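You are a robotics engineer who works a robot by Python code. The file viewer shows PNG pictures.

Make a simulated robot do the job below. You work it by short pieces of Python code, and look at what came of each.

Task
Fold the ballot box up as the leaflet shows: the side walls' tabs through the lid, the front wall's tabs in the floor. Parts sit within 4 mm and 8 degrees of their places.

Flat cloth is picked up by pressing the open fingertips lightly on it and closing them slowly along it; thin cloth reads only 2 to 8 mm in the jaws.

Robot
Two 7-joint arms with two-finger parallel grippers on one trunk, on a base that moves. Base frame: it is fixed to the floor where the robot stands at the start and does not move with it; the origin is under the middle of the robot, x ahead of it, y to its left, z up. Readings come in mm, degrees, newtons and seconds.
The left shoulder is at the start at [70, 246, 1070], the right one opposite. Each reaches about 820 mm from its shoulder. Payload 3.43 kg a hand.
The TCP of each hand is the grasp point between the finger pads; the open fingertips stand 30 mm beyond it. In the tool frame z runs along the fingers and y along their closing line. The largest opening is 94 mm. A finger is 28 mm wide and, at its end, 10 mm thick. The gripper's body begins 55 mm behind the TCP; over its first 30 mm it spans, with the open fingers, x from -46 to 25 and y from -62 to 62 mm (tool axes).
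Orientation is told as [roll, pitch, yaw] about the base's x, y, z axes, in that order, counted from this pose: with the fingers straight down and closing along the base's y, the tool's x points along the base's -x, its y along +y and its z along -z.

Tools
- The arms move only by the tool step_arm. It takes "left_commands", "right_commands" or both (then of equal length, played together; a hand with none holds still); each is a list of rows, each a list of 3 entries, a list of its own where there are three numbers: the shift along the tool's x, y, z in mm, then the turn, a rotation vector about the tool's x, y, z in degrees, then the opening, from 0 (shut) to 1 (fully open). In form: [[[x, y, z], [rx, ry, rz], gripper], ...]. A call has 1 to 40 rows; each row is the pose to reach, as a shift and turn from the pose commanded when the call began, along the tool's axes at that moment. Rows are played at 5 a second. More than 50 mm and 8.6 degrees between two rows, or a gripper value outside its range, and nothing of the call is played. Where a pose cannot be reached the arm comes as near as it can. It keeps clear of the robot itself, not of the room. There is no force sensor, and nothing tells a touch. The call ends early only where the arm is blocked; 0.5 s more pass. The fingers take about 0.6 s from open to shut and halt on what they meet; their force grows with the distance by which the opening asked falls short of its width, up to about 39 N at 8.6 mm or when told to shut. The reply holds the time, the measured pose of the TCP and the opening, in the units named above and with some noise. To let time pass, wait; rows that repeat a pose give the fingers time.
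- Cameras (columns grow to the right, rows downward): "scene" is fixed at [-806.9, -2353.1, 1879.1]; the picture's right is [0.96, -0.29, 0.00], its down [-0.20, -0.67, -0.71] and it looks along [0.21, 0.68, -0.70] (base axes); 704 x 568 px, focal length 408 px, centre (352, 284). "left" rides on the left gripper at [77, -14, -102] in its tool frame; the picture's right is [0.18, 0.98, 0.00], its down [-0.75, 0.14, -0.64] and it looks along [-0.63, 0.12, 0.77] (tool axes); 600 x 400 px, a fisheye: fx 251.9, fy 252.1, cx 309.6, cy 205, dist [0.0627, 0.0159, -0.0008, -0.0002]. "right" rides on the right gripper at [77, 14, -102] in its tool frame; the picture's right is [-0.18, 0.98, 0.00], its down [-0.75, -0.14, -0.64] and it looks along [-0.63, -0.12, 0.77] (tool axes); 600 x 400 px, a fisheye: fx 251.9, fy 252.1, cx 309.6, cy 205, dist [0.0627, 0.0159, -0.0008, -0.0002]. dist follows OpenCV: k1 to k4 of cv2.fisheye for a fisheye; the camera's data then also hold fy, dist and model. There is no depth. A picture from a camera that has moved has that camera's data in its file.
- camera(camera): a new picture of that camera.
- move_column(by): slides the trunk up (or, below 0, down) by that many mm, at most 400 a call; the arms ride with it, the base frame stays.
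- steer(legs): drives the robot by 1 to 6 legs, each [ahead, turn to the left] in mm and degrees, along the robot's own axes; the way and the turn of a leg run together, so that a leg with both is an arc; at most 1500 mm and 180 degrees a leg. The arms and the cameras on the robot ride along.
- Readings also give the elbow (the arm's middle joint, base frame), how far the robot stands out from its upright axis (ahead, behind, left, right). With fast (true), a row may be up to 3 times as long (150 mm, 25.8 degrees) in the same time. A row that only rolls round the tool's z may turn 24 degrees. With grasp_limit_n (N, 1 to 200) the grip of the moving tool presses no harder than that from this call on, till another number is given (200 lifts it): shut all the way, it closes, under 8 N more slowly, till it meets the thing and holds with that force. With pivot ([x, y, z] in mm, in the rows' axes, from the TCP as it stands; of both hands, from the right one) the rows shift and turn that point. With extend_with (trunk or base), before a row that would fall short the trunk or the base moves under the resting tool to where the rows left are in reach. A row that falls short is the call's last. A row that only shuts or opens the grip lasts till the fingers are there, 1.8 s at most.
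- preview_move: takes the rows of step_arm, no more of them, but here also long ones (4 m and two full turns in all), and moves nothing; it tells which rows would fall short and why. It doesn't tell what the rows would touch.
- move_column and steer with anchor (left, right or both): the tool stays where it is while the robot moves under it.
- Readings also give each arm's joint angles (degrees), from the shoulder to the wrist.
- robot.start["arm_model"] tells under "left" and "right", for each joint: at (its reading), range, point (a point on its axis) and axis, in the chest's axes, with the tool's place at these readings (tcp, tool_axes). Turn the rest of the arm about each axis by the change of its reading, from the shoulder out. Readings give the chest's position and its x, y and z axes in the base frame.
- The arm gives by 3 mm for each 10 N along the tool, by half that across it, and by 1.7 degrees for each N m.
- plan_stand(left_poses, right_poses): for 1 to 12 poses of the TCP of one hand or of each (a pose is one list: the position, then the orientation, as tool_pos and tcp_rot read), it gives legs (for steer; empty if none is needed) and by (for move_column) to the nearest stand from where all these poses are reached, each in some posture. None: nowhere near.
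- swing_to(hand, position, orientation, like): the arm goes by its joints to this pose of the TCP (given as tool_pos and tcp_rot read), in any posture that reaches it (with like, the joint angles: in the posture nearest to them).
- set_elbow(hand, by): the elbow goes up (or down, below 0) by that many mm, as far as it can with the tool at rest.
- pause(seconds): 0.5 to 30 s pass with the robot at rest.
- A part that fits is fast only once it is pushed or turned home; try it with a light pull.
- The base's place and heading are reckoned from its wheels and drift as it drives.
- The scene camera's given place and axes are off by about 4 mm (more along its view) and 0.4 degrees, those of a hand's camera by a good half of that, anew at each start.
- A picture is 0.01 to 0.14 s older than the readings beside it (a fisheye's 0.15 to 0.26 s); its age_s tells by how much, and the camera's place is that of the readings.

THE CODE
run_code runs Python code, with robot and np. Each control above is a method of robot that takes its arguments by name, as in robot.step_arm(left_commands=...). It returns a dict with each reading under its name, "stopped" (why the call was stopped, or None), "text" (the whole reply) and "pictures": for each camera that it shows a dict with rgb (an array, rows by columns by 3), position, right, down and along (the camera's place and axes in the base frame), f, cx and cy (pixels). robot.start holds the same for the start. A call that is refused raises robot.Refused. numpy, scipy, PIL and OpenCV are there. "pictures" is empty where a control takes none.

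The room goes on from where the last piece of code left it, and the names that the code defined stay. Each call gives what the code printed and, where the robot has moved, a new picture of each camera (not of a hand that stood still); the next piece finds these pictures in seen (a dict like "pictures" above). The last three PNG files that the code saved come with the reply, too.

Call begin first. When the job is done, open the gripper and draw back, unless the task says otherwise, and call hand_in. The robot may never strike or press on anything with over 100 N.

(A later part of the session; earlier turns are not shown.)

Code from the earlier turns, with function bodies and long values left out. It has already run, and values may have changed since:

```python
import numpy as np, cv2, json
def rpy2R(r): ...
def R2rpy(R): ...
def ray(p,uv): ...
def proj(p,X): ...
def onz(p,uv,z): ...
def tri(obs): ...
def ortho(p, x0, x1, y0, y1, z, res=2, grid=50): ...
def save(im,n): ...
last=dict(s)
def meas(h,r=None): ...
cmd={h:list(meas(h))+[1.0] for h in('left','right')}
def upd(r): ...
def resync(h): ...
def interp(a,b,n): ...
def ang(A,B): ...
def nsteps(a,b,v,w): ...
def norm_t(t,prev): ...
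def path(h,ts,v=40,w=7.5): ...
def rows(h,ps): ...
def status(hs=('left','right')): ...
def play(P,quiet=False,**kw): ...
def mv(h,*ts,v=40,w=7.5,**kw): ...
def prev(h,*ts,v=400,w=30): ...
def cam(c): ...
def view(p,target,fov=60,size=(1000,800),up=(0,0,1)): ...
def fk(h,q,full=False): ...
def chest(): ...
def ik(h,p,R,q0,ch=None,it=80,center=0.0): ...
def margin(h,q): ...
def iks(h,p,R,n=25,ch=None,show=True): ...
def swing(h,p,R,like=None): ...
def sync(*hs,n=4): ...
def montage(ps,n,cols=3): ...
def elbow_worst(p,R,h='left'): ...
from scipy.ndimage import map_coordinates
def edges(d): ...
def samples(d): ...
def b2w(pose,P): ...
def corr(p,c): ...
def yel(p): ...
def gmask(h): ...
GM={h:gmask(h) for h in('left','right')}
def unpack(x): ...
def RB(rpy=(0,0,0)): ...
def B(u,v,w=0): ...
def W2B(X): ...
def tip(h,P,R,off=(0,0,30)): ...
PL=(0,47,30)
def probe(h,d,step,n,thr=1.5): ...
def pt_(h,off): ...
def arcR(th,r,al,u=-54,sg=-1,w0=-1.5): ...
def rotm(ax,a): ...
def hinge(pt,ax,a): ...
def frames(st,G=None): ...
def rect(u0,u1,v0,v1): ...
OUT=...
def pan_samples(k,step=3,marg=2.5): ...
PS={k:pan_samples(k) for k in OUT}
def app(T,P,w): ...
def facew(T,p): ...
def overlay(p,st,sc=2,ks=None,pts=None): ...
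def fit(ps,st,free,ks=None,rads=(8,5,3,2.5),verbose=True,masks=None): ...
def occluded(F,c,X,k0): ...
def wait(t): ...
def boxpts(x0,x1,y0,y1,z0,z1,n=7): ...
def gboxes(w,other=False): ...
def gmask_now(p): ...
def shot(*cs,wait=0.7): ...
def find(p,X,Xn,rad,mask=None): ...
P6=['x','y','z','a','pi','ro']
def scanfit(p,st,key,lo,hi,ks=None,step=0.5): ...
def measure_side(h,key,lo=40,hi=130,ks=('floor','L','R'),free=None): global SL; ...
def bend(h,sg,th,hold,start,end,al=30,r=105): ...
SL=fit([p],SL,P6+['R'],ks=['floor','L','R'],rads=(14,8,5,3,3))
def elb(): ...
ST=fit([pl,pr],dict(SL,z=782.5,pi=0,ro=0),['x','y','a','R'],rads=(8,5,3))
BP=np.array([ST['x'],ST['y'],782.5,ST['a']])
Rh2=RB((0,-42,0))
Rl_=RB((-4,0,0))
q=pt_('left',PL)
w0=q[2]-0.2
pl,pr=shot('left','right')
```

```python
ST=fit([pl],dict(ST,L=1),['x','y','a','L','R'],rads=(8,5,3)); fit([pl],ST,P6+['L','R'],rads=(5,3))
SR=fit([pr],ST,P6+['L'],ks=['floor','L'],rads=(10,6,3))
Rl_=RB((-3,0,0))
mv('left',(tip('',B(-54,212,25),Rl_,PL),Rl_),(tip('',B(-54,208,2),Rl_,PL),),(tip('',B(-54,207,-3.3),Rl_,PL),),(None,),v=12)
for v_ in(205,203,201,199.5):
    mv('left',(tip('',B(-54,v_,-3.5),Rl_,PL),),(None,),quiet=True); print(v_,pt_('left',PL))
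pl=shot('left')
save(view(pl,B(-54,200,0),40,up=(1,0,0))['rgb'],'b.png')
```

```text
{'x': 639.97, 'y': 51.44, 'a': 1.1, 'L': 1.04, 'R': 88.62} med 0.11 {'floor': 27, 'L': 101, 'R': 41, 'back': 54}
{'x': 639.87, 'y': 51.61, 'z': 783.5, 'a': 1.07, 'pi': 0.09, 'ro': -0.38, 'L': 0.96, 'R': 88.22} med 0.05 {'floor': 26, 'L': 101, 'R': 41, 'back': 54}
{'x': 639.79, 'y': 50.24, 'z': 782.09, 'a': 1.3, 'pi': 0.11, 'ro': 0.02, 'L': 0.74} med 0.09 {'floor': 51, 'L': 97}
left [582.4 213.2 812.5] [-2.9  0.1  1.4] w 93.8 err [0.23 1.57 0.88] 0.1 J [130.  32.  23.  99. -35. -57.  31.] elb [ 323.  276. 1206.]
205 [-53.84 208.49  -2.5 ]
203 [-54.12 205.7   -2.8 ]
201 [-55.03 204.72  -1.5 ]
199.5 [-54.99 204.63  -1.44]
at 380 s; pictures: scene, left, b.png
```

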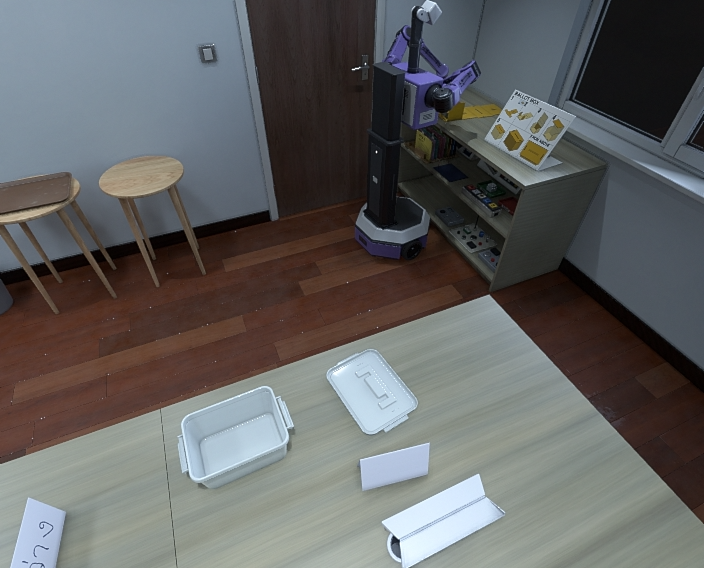

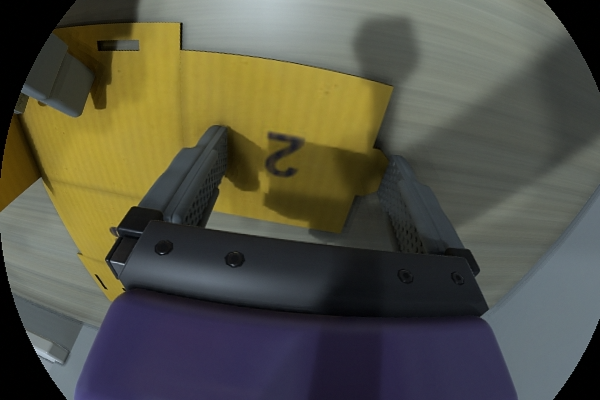

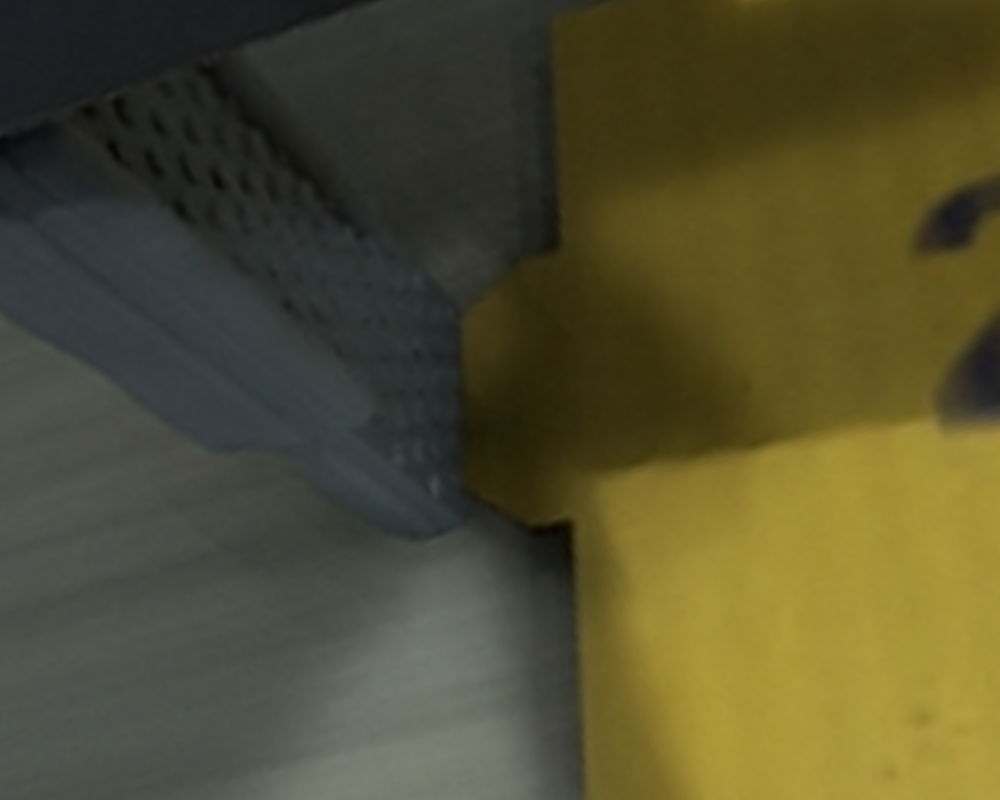

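```python
mv('left',*[arcR(th,r_,al,sg=1,w0=-3) for th,r_,al in[(0,120,3),(2,120,5),(4,120,8),(6,120,11),(8,120,14),(10,120,17),(12,120,20),(14,120,23)]])
print(elb(),pt_('left',PL))
pl=shot('left'); ST=scanfit(pl,ST,'L',0,40); ST=fit([pl],ST,['x','y','a','L'],rads=(5,3))
if elb()>45 and ST['L']>10:
    mv('left',*[arcR(th,r_,al,sg=1,w0=-3) for th,r_,al in[(16,120,26),(18,120,29),(20,119.5,32),(22,119,35),(24,118,35),(26,116.5,35),(28,114.5,35),(30,112,35),(33,110,35)]])
    print(elb(),pt_('left',PL))
    pl=shot('left'); ST=scanfit(pl,ST,'L',0,50); ST=fit([pl],ST,['x','y','a','L'],rads=(5,3))
save(overlay(pl,ST),'a.png')
```

```text
left [581.  217.2 854.6] [-22.7   0.1   1.3] w 93.9 err [-1.09  2.31  0.09] 0.3 J [128.  47.  31.  94. -19. -70.  19.] elb [ 281.  324. 1175.]
71 [-55.09 199.01  26.29]
{'x': 640.05, 'y': 50.35, 'a': 0.88, 'L': 14.24} med 0.11 {'floor': 34, 'L': 95, 'R': 45, 'back': 48}
left [583.  202.9 892.2] [-34.7   0.    1.3] w 93.9 err [0.58 1.94 1.26] 0.3 J [127.  51.  35.  92.  -6. -77.  17.] elb [ 266.  334. 1170.]
60 [-53.36 174.45  58.28]
{'x': 638.86, 'y': 48.61, 'a': 0.93, 'L': 34.82} med 0.11 {'floor': 25, 'L': 93, 'R': 58, 'back': 44}
at 386 s; pictures: scene, left, a.png
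```

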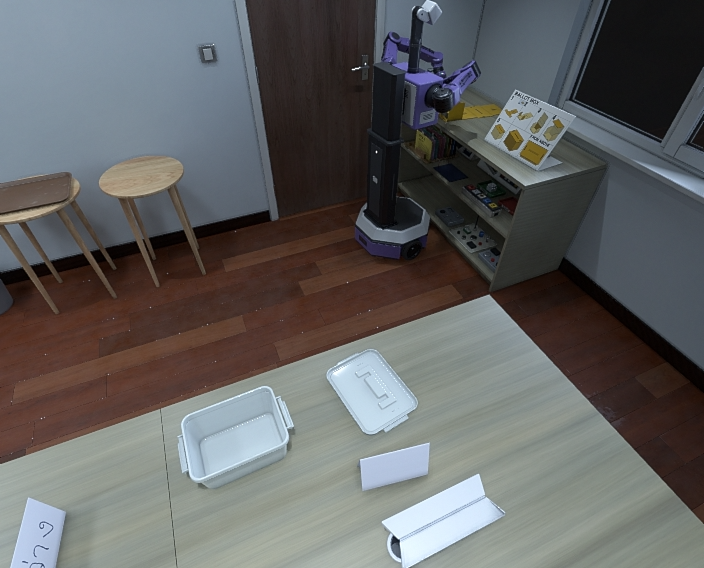

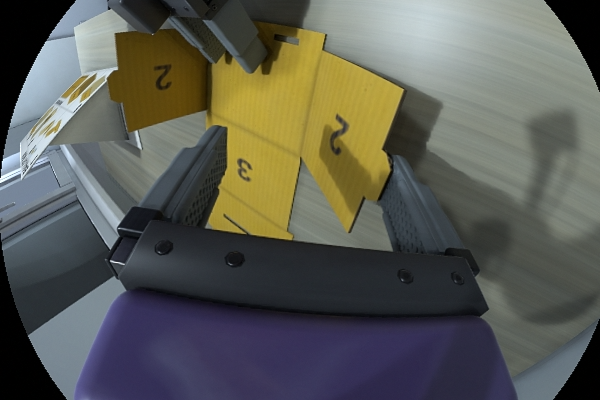

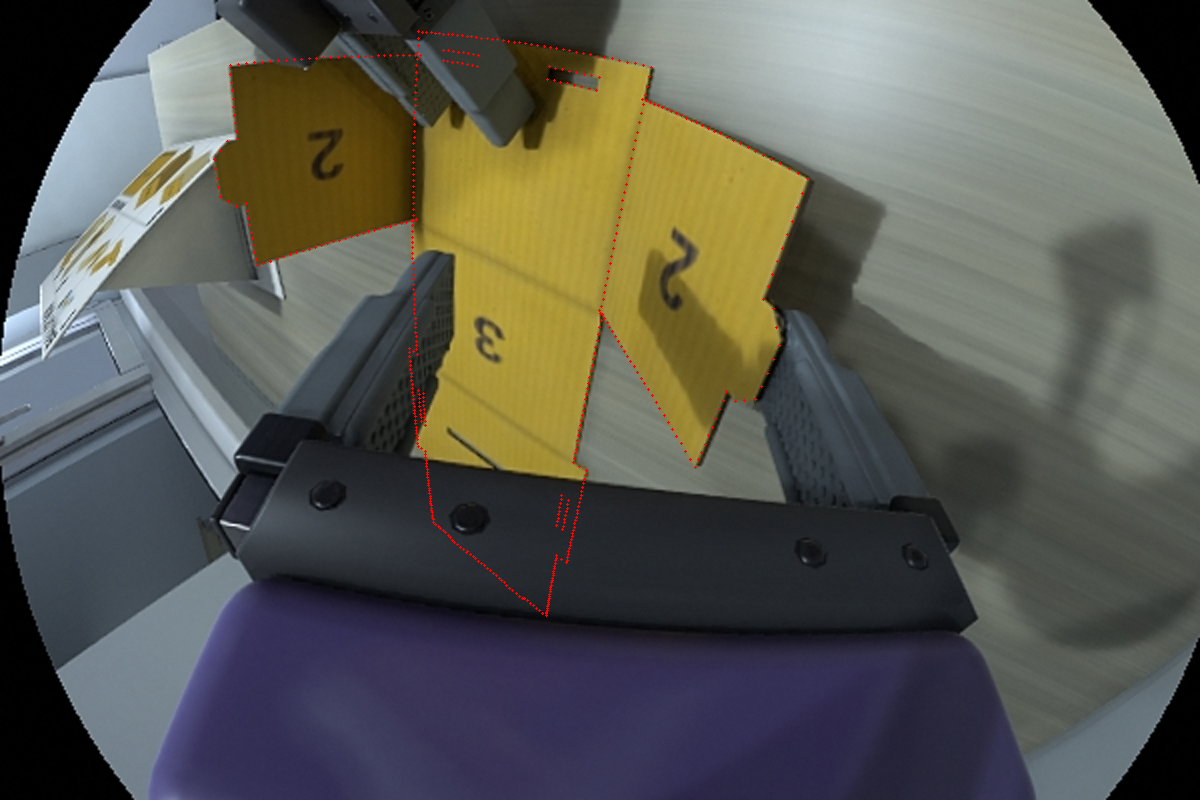

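```python
BP[1]=49.5; BP[3]=1.0
mv('left',*[arcR(th,r_,al,sg=1) for th,r_,al in[(36,108,35),(42,106,35),(50,105,34),(58,105,32),(66,105,30)]])
bend('left',1,110,20,72,62)
print(elb())
pl,pr=shot('left','right'); ST=scanfit(pl,ST,'L',60,110); ST=fit([pl],ST,['x','y','a','L','R'],rads=(5,3))
fit([pl],ST,P6+['L','R'],rads=(5,3))
SR=scanfit(pr,SR,'L',60,110);SR=fit([pr],SR,P6+['L'],ks=['floor','L'],rads=(10,6,3))
save(overlay(pl,ST),'a.png');save(overlay(pr,SR),'b.png')
```

```text
left [584.2 146.7 926.7] [-29.9   0.1   1.2] w 93.9 err [-0.08  1.15  0.3 ] 0.2 J [134.  46.  36.  99. -10. -73.  26.] elb [ 273.  315. 1199.]
held at [-53.67  46.92  97.96] 108.39407882591865
79
{'x': 640.31, 'y': 49.42, 'a': 0.81, 'L': 108.63, 'R': 87.87} med 0.23 {'floor': 29, 'L': 3, 'R': 45, 'back': 42, 'lid': 56}
{'x': 640.14, 'y': 49.51, 'z': 782.79, 'a': 0.82, 'pi': 0.0, 'ro': -0.52, 'L': 109.1, 'R': 88.04} med 0.06 {'floor': 28, 'L': 2, 'R': 44, 'back': 42, 'lid': 55}
{'x': 639.06, 'y': 52.12, 'z': 783.25, 'a': 1.35, 'pi': 0.1, 'ro': 0.06, 'L': 86.28} med 0.09 {'floor': 55, 'L': 49}
at 412 s; pictures: scene, left, a.png, b.png
```

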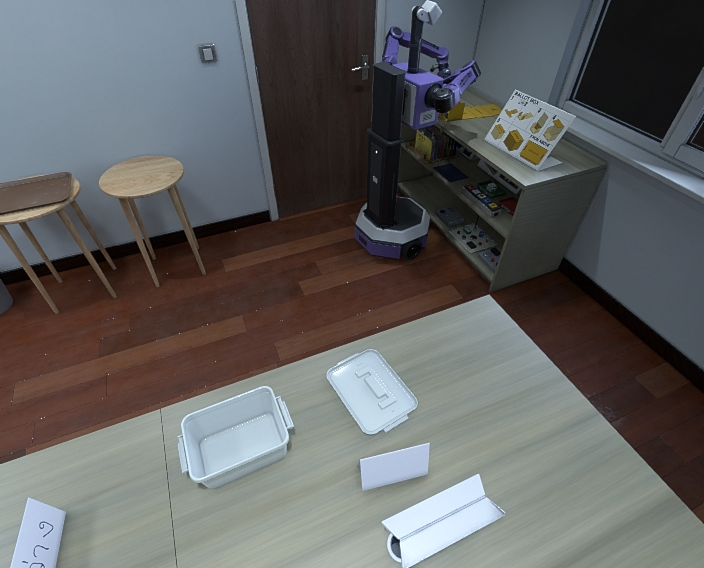

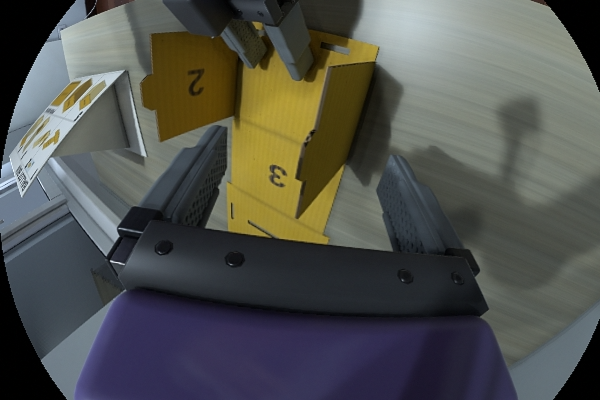

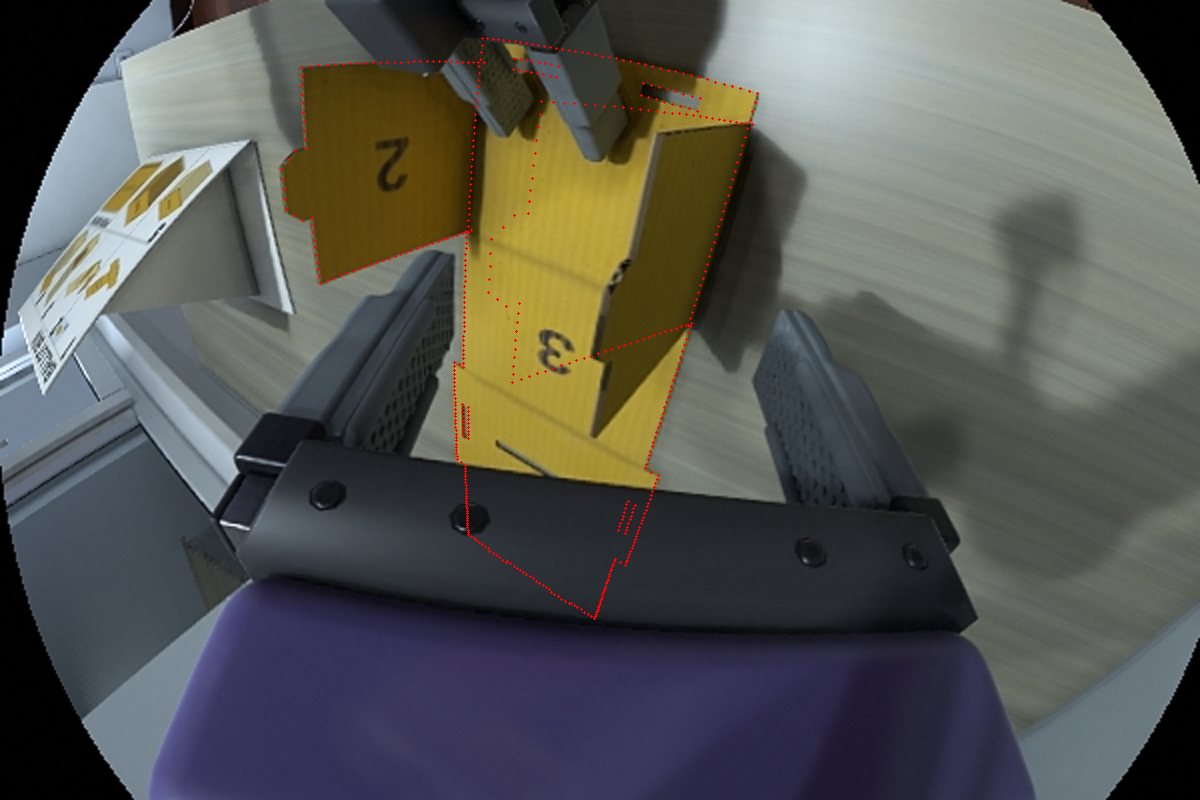

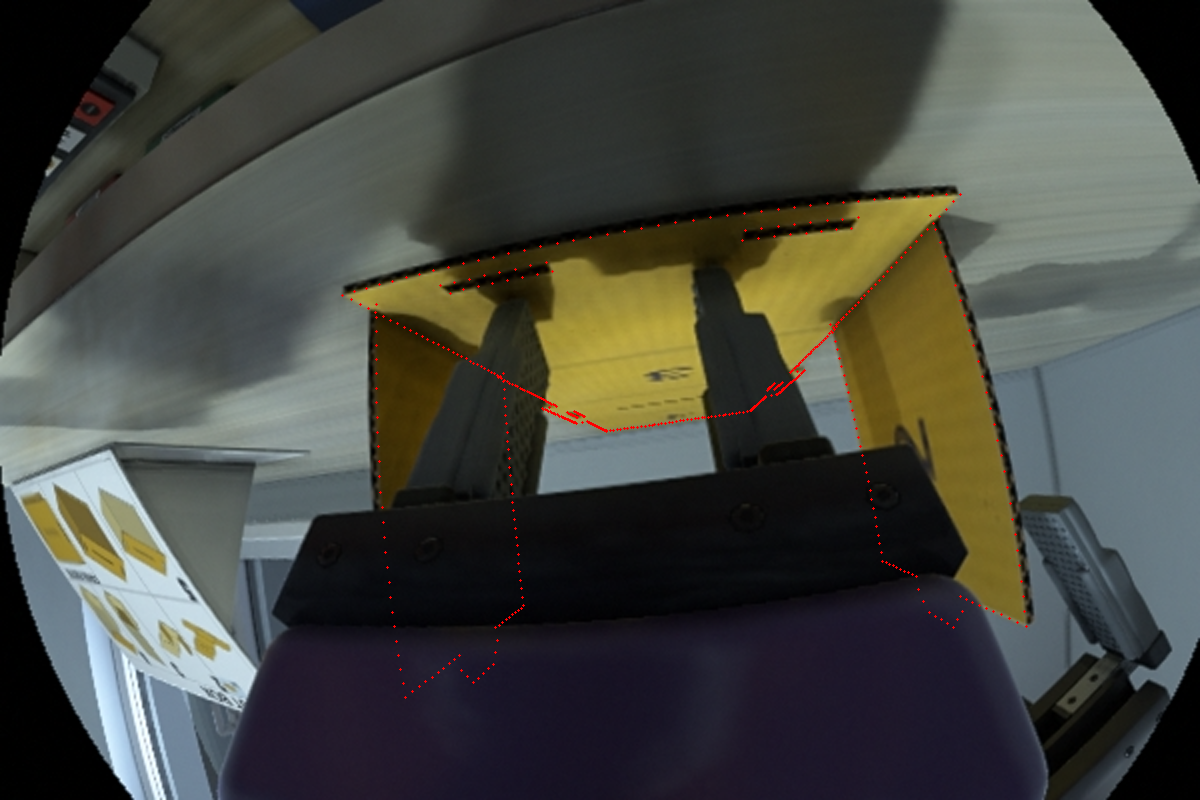

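```python
for T_ in(5,15,30):
    wait(T_); pr=shot('right'); SR=fit([pr],SR,P6+['L','R'],ks=['floor','L','R'],rads=(5,3))
```

```text
{'x': 639.07, 'y': 52.15, 'z': 783.26, 'a': 1.35, 'pi': 0.11, 'ro': 0.05, 'L': 86.29, 'R': 87.93} med 0.08 {'floor': 59, 'L': 50, 'R': 5}
{'x': 638.98, 'y': 52.23, 'z': 783.31, 'a': 1.34, 'pi': 0.07, 'ro': 0.05, 'L': 86.25, 'R': 87.93} med 0.1 {'floor': 55, 'L': 49}
{'x': 639.35, 'y': 51.91, 'z': 783.67, 'a': 1.1, 'pi': 0.14, 'ro': 0.0, 'L': 86.26, 'R': 87.98} med 0.08 {'floor': 56, 'L': 50, 'R': 2}
at 464 s; pictures: scene
```

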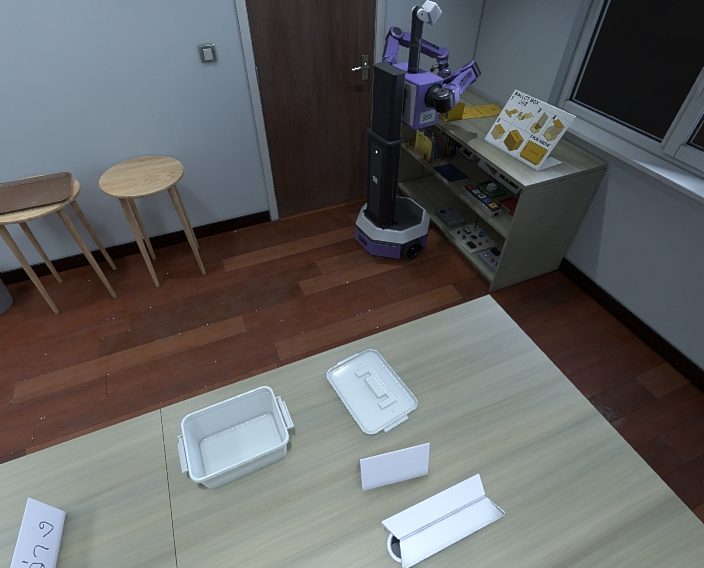

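```python
def nudge_out(h,sg,th_to,th_from=96,r=112,al=10):
    # the inner finger's pad pushes the tab outward
    R=RB((-sg*al,0,0))
    def P_(th):
        t=np.radians(th); return (tip('',B(-54,sg*(80+r*np.cos(t)),-1.5+r*np.sin(t)),R,(0,-sg*47,30)),R)
    return P_
P_=nudge_out('left',1,78,al=0)
mv('left',(P_(98)[0]+[0,0,25],P_(98)[1]),P_(98),v=15,w=5); print(elb())
mv('left',*[P_(t) for t in(94,90,87,84,81,78,78,80,82,84,86,88,90,93,97)])
pr=shot('right'); SR=fit([pr],SR,P6+['L'],ks=['floor','L'],rads=(12,8,5,3))
save(overlay(pr,SR),'b.png')
```

```text
left [581.8 160.6 922.2] [ 0.  -0.1  1.2] w 93.9 err [-2.23  0.65  0.29] 0.2 J [144.  28.  28. 104. -26. -70.  41.] elb [ 295.  249. 1264.]
148
left [583.1 161.8 921.9] [ 0.  -0.2  1.2] w 93.9 err [-0.89 -0.09 -0.27] 0.3 J [143.  29.  28. 104. -26. -71.  42.] elb [ 294.  252. 1259.]
{'x': 639.43, 'y': 51.92, 'z': 783.74, 'a': 1.1, 'pi': 0.08, 'ro': 0.0, 'L': 77.35} med 0.07 {'floor': 56, 'L': 58}
at 470 s; pictures: scene, left, b.png
```

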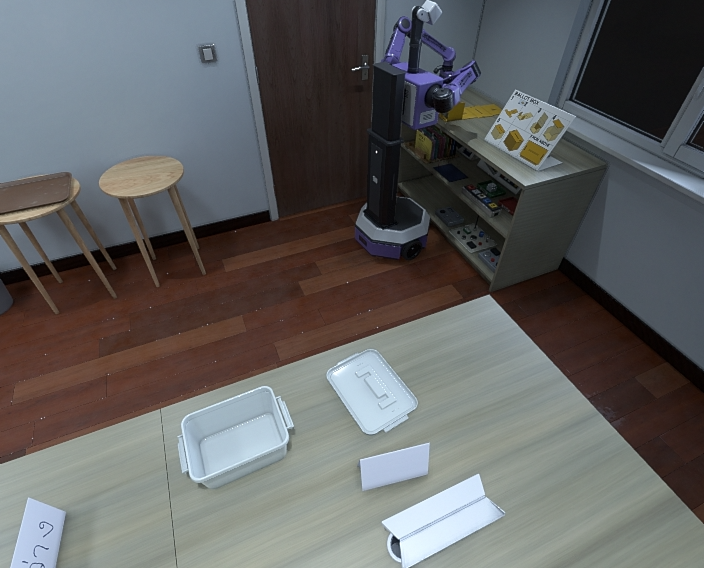

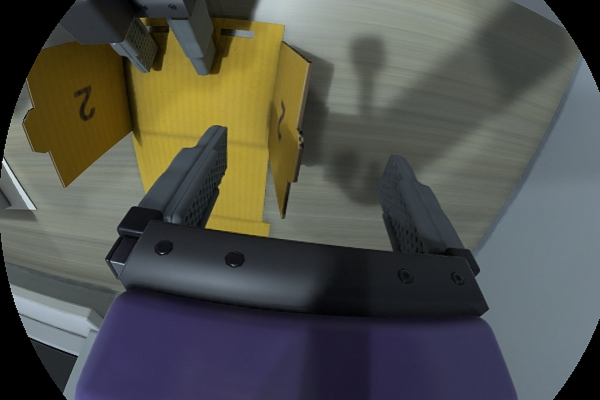

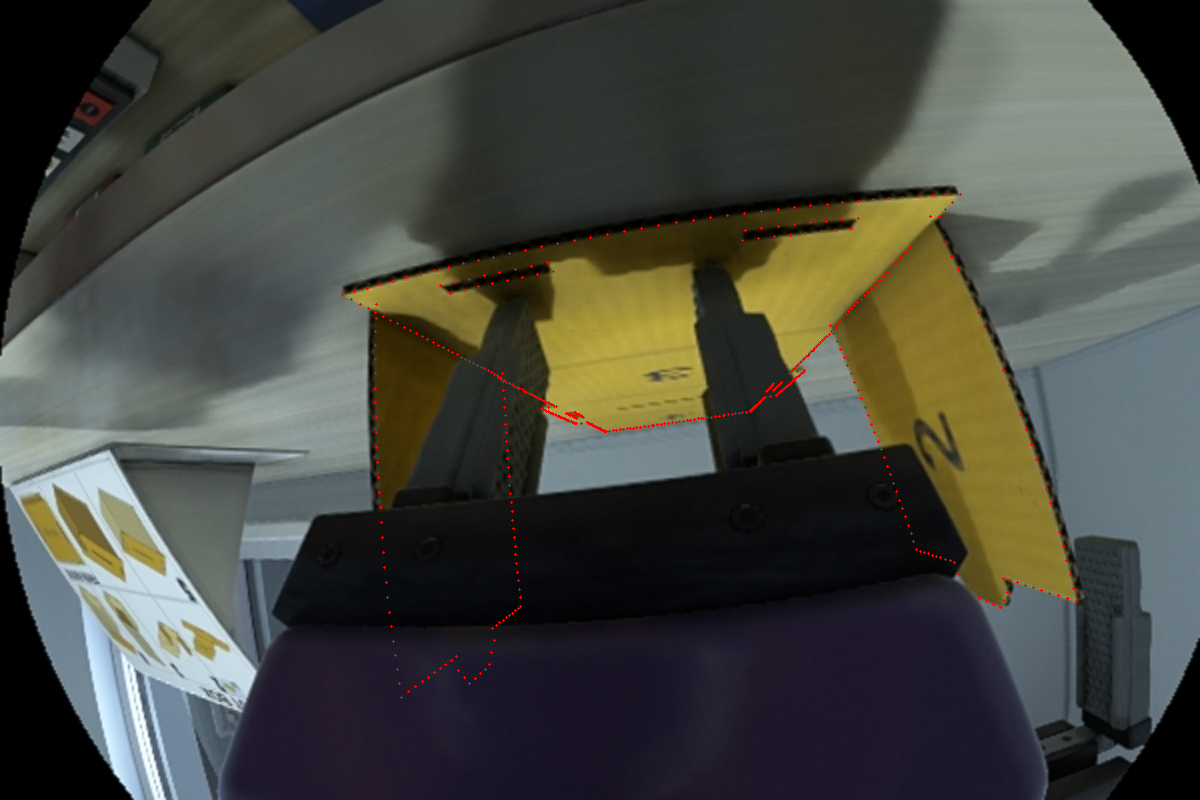

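```python
mv('left',*[P_(t) for t in(90,84,78,74,70,66,63,63,66,69,72,75,78,81,85,90,97)])
pr=shot('right'); SR=scanfit(pr,SR,'L',55,100); SR=fit([pr],SR,P6+['L'],ks=['floor','L'],rads=(5,3))
```

```text
left [584.3 163.3 922.3] [ 0.1 -0.1  1.2] w 93.9 err [0.31 1.41 0.13] 0.2 J [144.  28.  28. 104. -26. -70.  42.] elb [ 295.  249. 1261.]
{'x': 639.41, 'y': 51.92, 'z': 783.65, 'a': 1.12, 'pi': 0.13, 'ro': 0.02, 'L': 75.07} med 0.09 {'floor': 58, 'L': 60}
at 475 s; pictures: scene
```

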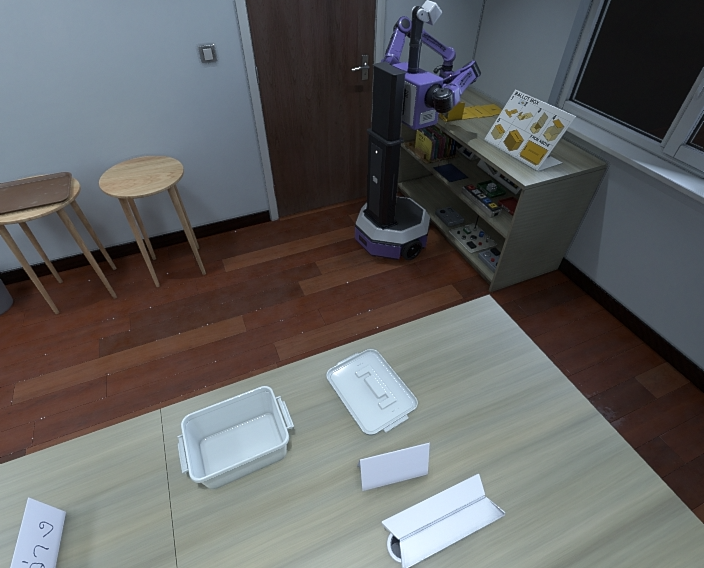

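```python
mv('left',(cmd['left'][0]+[0,10,15],),arcR(62,108,30,sg=1),v=15,w=5,quiet=True); print(elb())
bend('left',1,118.5,20,68,80)
pr=shot('right'); SR=scanfit(pr,SR,'L',55,110); SR=fit([pr],SR,P6+['L'],ks=['floor','L'],rads=(5,3))
save(overlay(pr,SR),'b.png')
```

```text
78
held at [-54.04  31.9   91.35] 117.38330740995792
{'x': 639.4, 'y': 52.09, 'z': 783.07, 'a': 1.18, 'pi': 0.42, 'ro': 0.06, 'L': 93.71} med 0.1 {'floor': 57, 'L': 34}
at 502 s; pictures: scene, left, b.png
```

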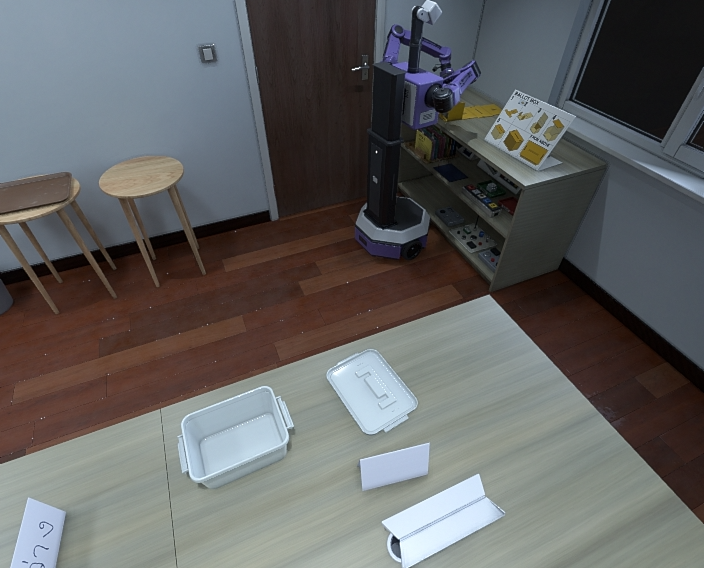

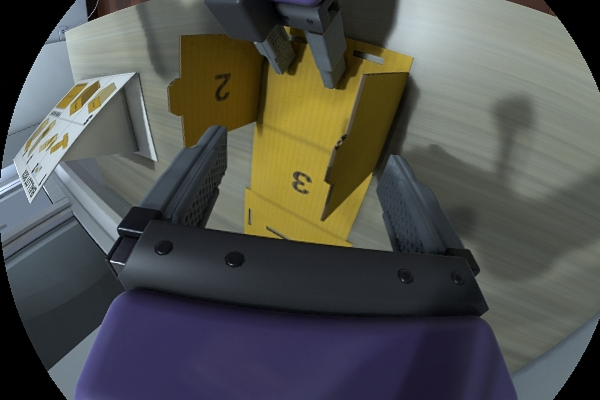

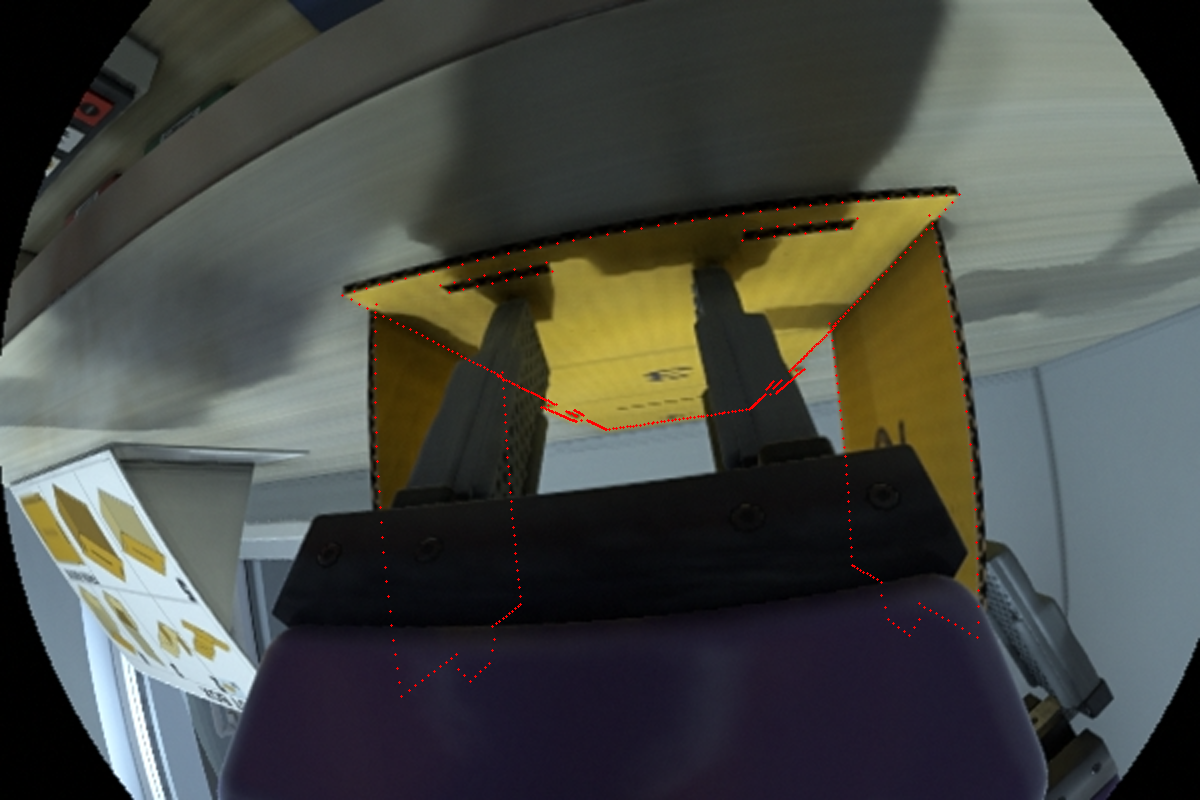

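```python
mv('left',(P_(104)[0]+[0,0,25],P_(104)[1]),P_(104),v=15,w=5,quiet=True)
def trim(h,sg,key,camh,S_,target=90,start=92,ks=None):
    P_=nudge_out(h,sg,0,al=0); t=start
    for i in range(6):
        mv(h,*[P_(a) for a in(t+5,t+3,t+1.5,t+.5,t,t,t+2,t+5)],quiet=True)
        p=shot(camh); S_=fit([p],S_,P6+[key],ks=ks or ['floor',key],rads=(8,5,3))
        if S_[key]<target+0.3: break
        t-=min(2,max(0.3,(S_[key]-target)*0.8))
    return S_
SR=trim('left',1,'L','right',SR)
```

```text
{'x': 639.39, 'y': 52.04, 'z': 782.97, 'a': 1.08, 'pi': 0.47, 'ro': 0.01, 'L': 91.05} med 0.11 {'floor': 57, 'L': 42}
{'x': 639.41, 'y': 51.99, 'z': 783.17, 'a': 1.08, 'pi': 0.37, 'ro': 0.02, 'L': 90.41} med 0.08 {'floor': 56, 'L': 44}
{'x': 639.42, 'y': 52.02, 'z': 783.22, 'a': 1.07, 'pi': 0.34, 'ro': 0.01, 'L': 90.34} med 0.08 {'floor': 57, 'L': 44}
{'x': 639.38, 'y': 51.98, 'z': 783.23, 'a': 1.08, 'pi': 0.34, 'ro': 0.01, 'L': 89.8} med 0.1 {'floor': 55, 'L': 46}
at 515 s; pictures: scene, left
```

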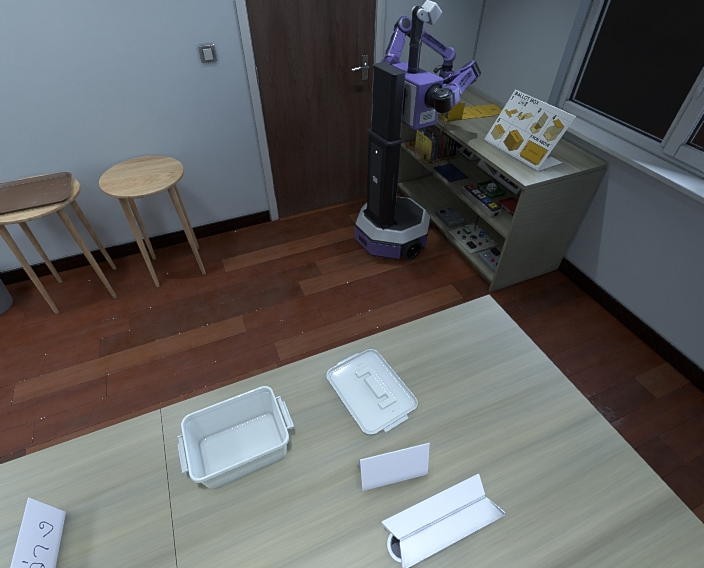

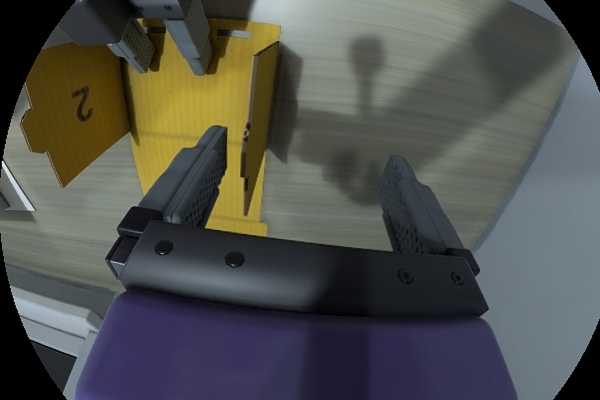

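```python
mv('left',(cmd['left'][0]+[0,0,70],),v=25,quiet=True)
mv('right',(tip('',B(-82,-12,20),Rh2),),(tip('',B(-135,-12,70),Rh2),Rh2),(tip('',B(-160,-12,140),Rh2),Rh2),([470,-110,1000],RB((0,-20,0)),1),([540,-150,990],RB((15,0,0)),1),v=25,w=5)
pl,pr=shot('left','right')
ST=fit([pl,pr],dict(ST,L=90,R=88),['x','y','a','L','R'],rads=(8,5,3))
BP=np.array([ST['x'],ST['y'],782.5,ST['a']]); print(BP)
Rh2=RB((0,-42,0))
mv('left',(tip('',B(-110,60,175),RB((0,-20,0))),RB((0,-20,0)),0.5),(tip('',B(-150,12,130),Rh2),Rh2),(tip('',B(-130,12,70),Rh2),Rh2),(tip('',B(-82,12,17),Rh2),Rh2),(tip('',B(-82,12,10),Rh2),),(tip('',B(-82,12,5),Rh2),),(None,),v=25,w=5)
print(elb(),pt_('left',(0,0,30)))
```

```text
right [ 539.9 -149.1  990.3] [15.   0.1  1. ] w 94.1 err [-0.1  0.9  0.3] 0.1 J [112.  49.  88. 127. -42. -94. 120.] elb [ 530. -533. 1144.]
{'x': 639.64, 'y': 49.01, 'a': 1.17, 'L': 87.96, 'R': 88.05} med 0.56 {'floor': 205, 'R': 93, 'back': 116, 'lid': 86, 'L': 97}
[639.64  49.01 782.5    1.17]
left [500.5  86.4 964.7] [ -0.1 -29.1   1.3] w 47.0 err [-36.84  27.48 154.91] 12.9 J [167.  44.  30. 144. -69. -53.  80.] elb [ 178.  288. 1273.]
97 [-123.76   40.2   155.99]
at 524 s; pictures: scene, right, left
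```

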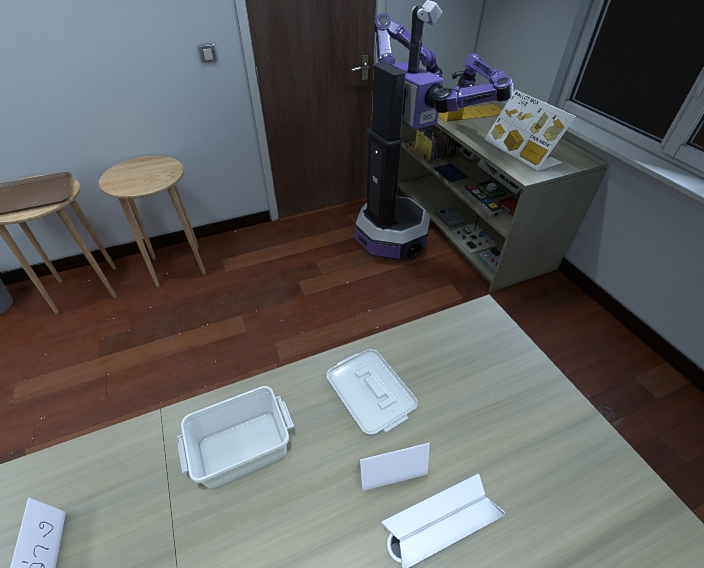

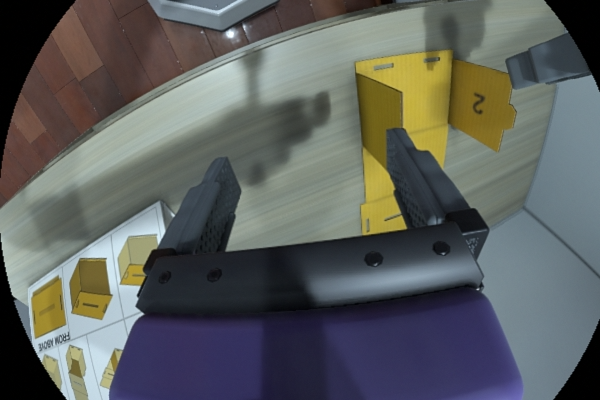

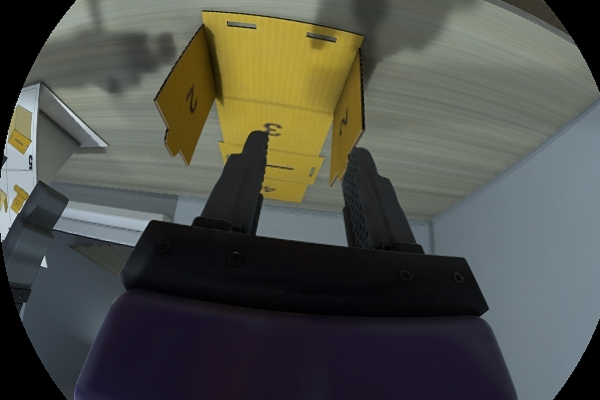

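```python
def play(P,quiet=False,**kw):
    n=max(len(v) for v in P.values())
    P={h:v+[v[-1]]*(n-len(v)) for h,v in P.items()}
    for i in range(0,n,40):
        r=upd(robot.step_arm(**{h+'_commands':rows(h,v[i:i+40]) for h,v in P.items()},**kw))
        for h,v in P.items(): cmd[h]=list(v[i:i+40][-1])
        if r['stopped'] or 'short' in r['text']:
            print('STOPPED',r['stopped']); print(r['text']); status(P.keys())
            for h in P: resync(h)
            raise RuntimeError('move not completed')
    if not quiet: status(P.keys())
    return True
sync('left',n=2)
pl=shot('left')
fit([pl],ST,P6+['L','R'],rads=(8,5,3))
Rm=RB((0,-25,0))
ts=[(tip('',B(-90,5,150),Rm),Rm,0.5),(tip('',B(-90,5,70),Rm),Rm),(tip('',B(-90,10,35),Rh2),Rh2),(tip('',B(-82,12,17),Rh2),Rh2)]
r=prev('left',*ts,v=50,w=8)
```

```text
{'x': 639.81, 'y': 51.73, 'z': 781.65, 'a': 0.85, 'pi': 0.13, 'ro': -0.2, 'L': 89.95, 'R': 88.07} med 0.08 {'floor': 102, 'L': 62, 'R': 68, 'back': 63, 'lid': 77, 'front': 63}
every row is in reach
at 526 s; pictures: scene
```

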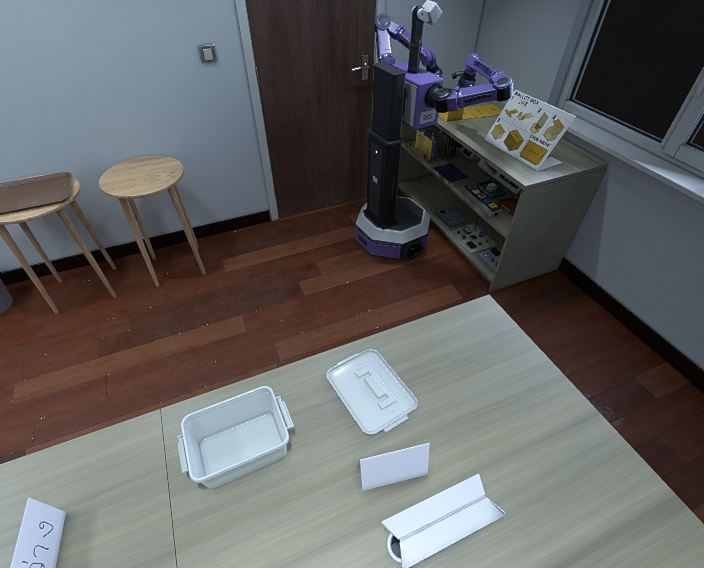

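```python
BP[1]=50.5; BP[3]=1.0
mv('left',*ts,v=20,w=5)
mv('left',(tip('',B(-82,12,10),Rh2),),(tip('',B(-82,12,5),Rh2),),(None,))
print(elb(),pt_('left',(0,0,30)))
pl=shot('left'); SL=fit([pl],dict(ST,L=90,y=51),P6+['L','R'],ks=['floor','L','R'],rads=(12,8,5,3))
save(overlay(pl,SL),'a.png')
```

```text
left [536.3  57.8 820.1] [ -0.2 -42.1   1.3] w 47.0 err [-1.04 -1.12 -1.69] 0.2 J [ 126.   34.   34.  140. -134.  -62.  133.] elb [ 328.  286. 1195.]
left [534.2  59.7 814. ] [  0.2 -43.2   1.2] w 47.0 err [-3.17 -0.96  4.21] 1.2 J [ 124.   35.   33.  140. -137.  -64.  135.] elb [ 331.  289. 1184.]
111 [-84.73  11.22   9.63]
{'x': 640.73, 'y': 50.61, 'z': 783.14, 'a': 0.39, 'pi': 0.2, 'ro': -0.17, 'L': 89.34, 'R': 87.82} med 0.13 {'floor': 63, 'L': 1, 'R': 11}
at 530 s; pictures: scene, left, a.png
```

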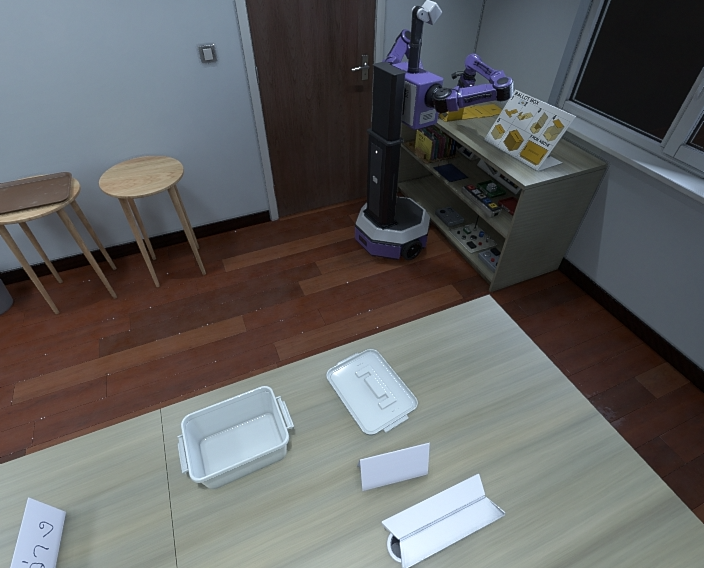

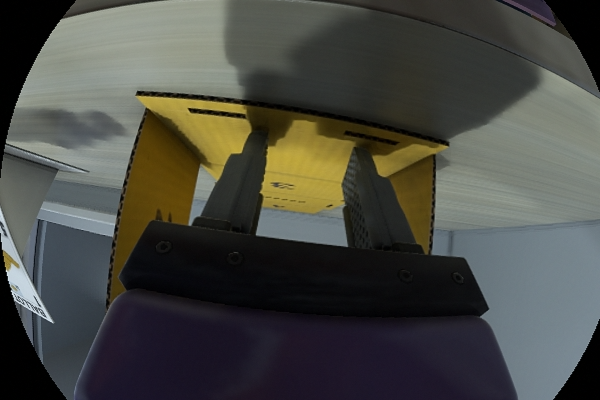

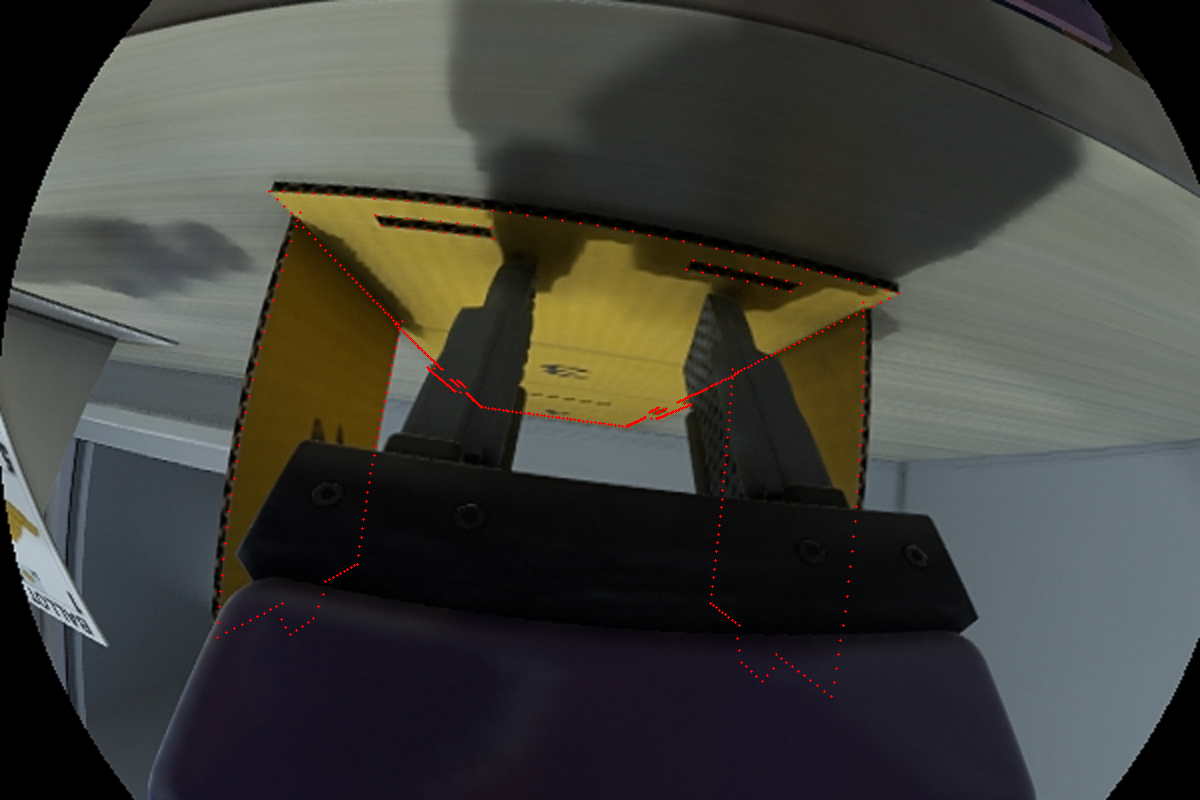

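```python
def find(p,X,Xn,rad,mask=None,thr=7):
    uv=proj(p,X); n=proj(p,Xn[0])-uv; t=proj(p,Xn[1])-uv
    t/=np.linalg.norm(t,axis=1)[:,None]; nn=np.stack([-t[:,1],t[:,0]],1); nn*=np.sign((nn*n).sum(1))[:,None]
    if 'Y' not in p: p['Y']=yel(p)
    Y=p['Y']; ss=np.arange(-rad,rad+.01,0.25)
    pts=uv[:,None]+nn[:,None]*ss[None,:,None]
    prof=np.mean([map_coordinates(Y,[pts[...,1]+k*t[:,None,1],pts[...,0]+k*t[:,None,0]],order=1) for k in(-2,-1,0,1,2)],0)
    if mask is None: mask=p.get('mask',GM[p['hand']])
    bad=map_coordinates(mask,[pts[...,1],pts[...,0]],order=0,cval=1).max(1)>0
    g=-(prof[:,4:]-prof[:,:-4]); sg=ss[2:-2]
    i=g.argmax(1); gm=g.max(1)
    W=np.clip(g-0.4*gm[:,None],0,None)*(np.abs(sg[None]-sg[i][:,None])<1.6)
    off=(W*sg).sum(1)/np.maximum(W.sum(1),1e-6)
    ok=~bad&(gm>thr)&(i>0)&(i<len(sg)-1)
    return uv+nn*off[:,None],nn,ok
SL=fit([pl],SL,P6+['L','R'],ks=['floor','L','R'],rads=(5,3))
a=arcR(70,105,30)
mv('right',(a[0]+[0,-10,40],a[1]),a,v=25,w=5)
bend('right',-1,119.5,20,76,82)
pl=shot('left'); SL=fit([pl],dict(SL,R=94),P6+['L','R'],ks=['floor','L','R'],rads=(10,6,3))
P_=nudge_out('right',-1,0,al=0)
mv('right',(P_(104)[0]+[0,0,25],P_(104)[1]),P_(104),v=15,w=5,quiet=True)
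SL=trim('right',-1,'R','left',SL,start=92.5,ks=['floor','L','R'])
```

```text
{'x': 640.29, 'y': 50.61, 'z': 781.22, 'a': 0.36, 'pi': 1.21, 'ro': -0.25, 'L': 89.1, 'R': 87.49} med 0.14 {'floor': 114, 'L': 15, 'R': 35}
right [587.5 -39.8 928.8] [30.1 -0.2  1.1] w 94.1 err [ 0.28  0.84 -0.35] 0.2 J [ 95.  37.  89. 113. -67. -71. 110.] elb [ 568. -470. 1092.]
held at [-53.94 -30.05  90.66] 118.45752754448493
{'x': 640.11, 'y': 50.43, 'z': 781.35, 'a': 0.15, 'pi': 1.17, 'ro': -0.35, 'L': 89.16, 'R': 93.73} med 0.14 {'floor': 115, 'L': 15, 'R': 26}
{'x': 640.18, 'y': 50.56, 'z': 781.41, 'a': 0.27, 'pi': 1.11, 'ro': -0.29, 'R': 90.47} med 0.14 {'floor': 112, 'L': 15, 'R': 31}
{'x': 640.16, 'y': 50.63, 'z': 781.25, 'a': 0.31, 'pi': 1.2, 'ro': -0.27, 'R': 90.02} med 0.14 {'floor': 113, 'L': 15, 'R': 30}
at 565 s; pictures: scene, right
```

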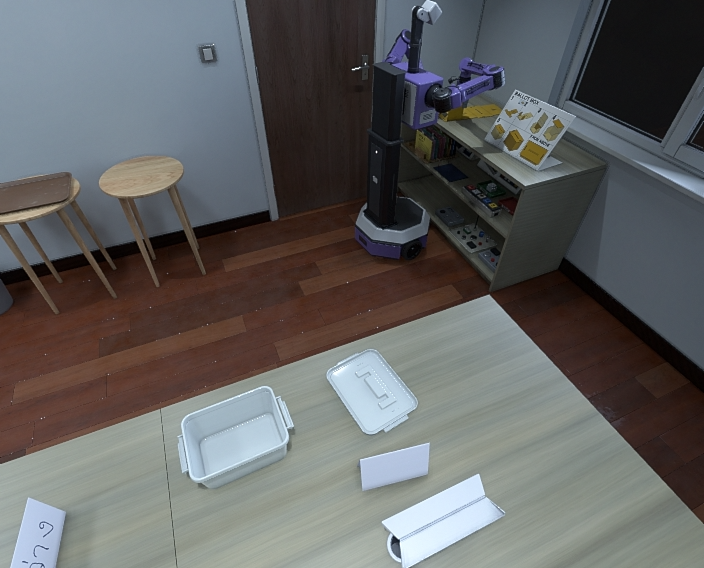

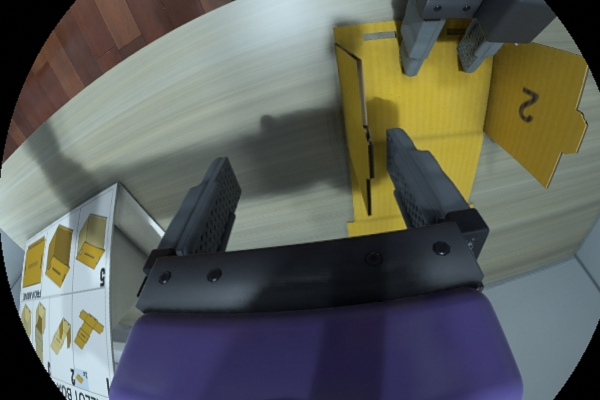

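```python
OUT['floor'][0]=[(-107.2,80.1),(-121.1,80.1),(-121.1,-80.1),(-107.2,-80.1)]; PS['floor']=pan_samples('floor')
pl,pr=shot('left','right')
SL=fit([pl],dict(SL,pi=0),P6+['L','R'],ks=['floor','L','R','back'],rads=(5,3))
mv('right',(cmd['right'][0]+[0,0,45],),([600,-130,960],RB((-10,0,-25))),v=25,w=5)
pr2=shot('right')
save(np.vstack([cv2.resize(p['rgb'],None,fx=2,fy=2) for p in(pr,pr2)]),'a.png')
```

```text
{'x': 639.97, 'y': 50.78, 'z': 782.75, 'a': 0.4, 'pi': 0.52, 'ro': -0.21, 'L': 89.97, 'R': 90.55} med 0.09 {'floor': 96, 'L': 15, 'R': 30, 'back': 9}
right [ 600.9 -131.3  959.1] [ -9.8   0.1 -23.9] w 94.1 err [ 0.9 -1.3 -0.9] 0.2 J [ 122.   25.   68.  101.  -26. -107.  140.] elb [ 547. -428. 1196.]
at 569 s; pictures: scene, right, a.png
```

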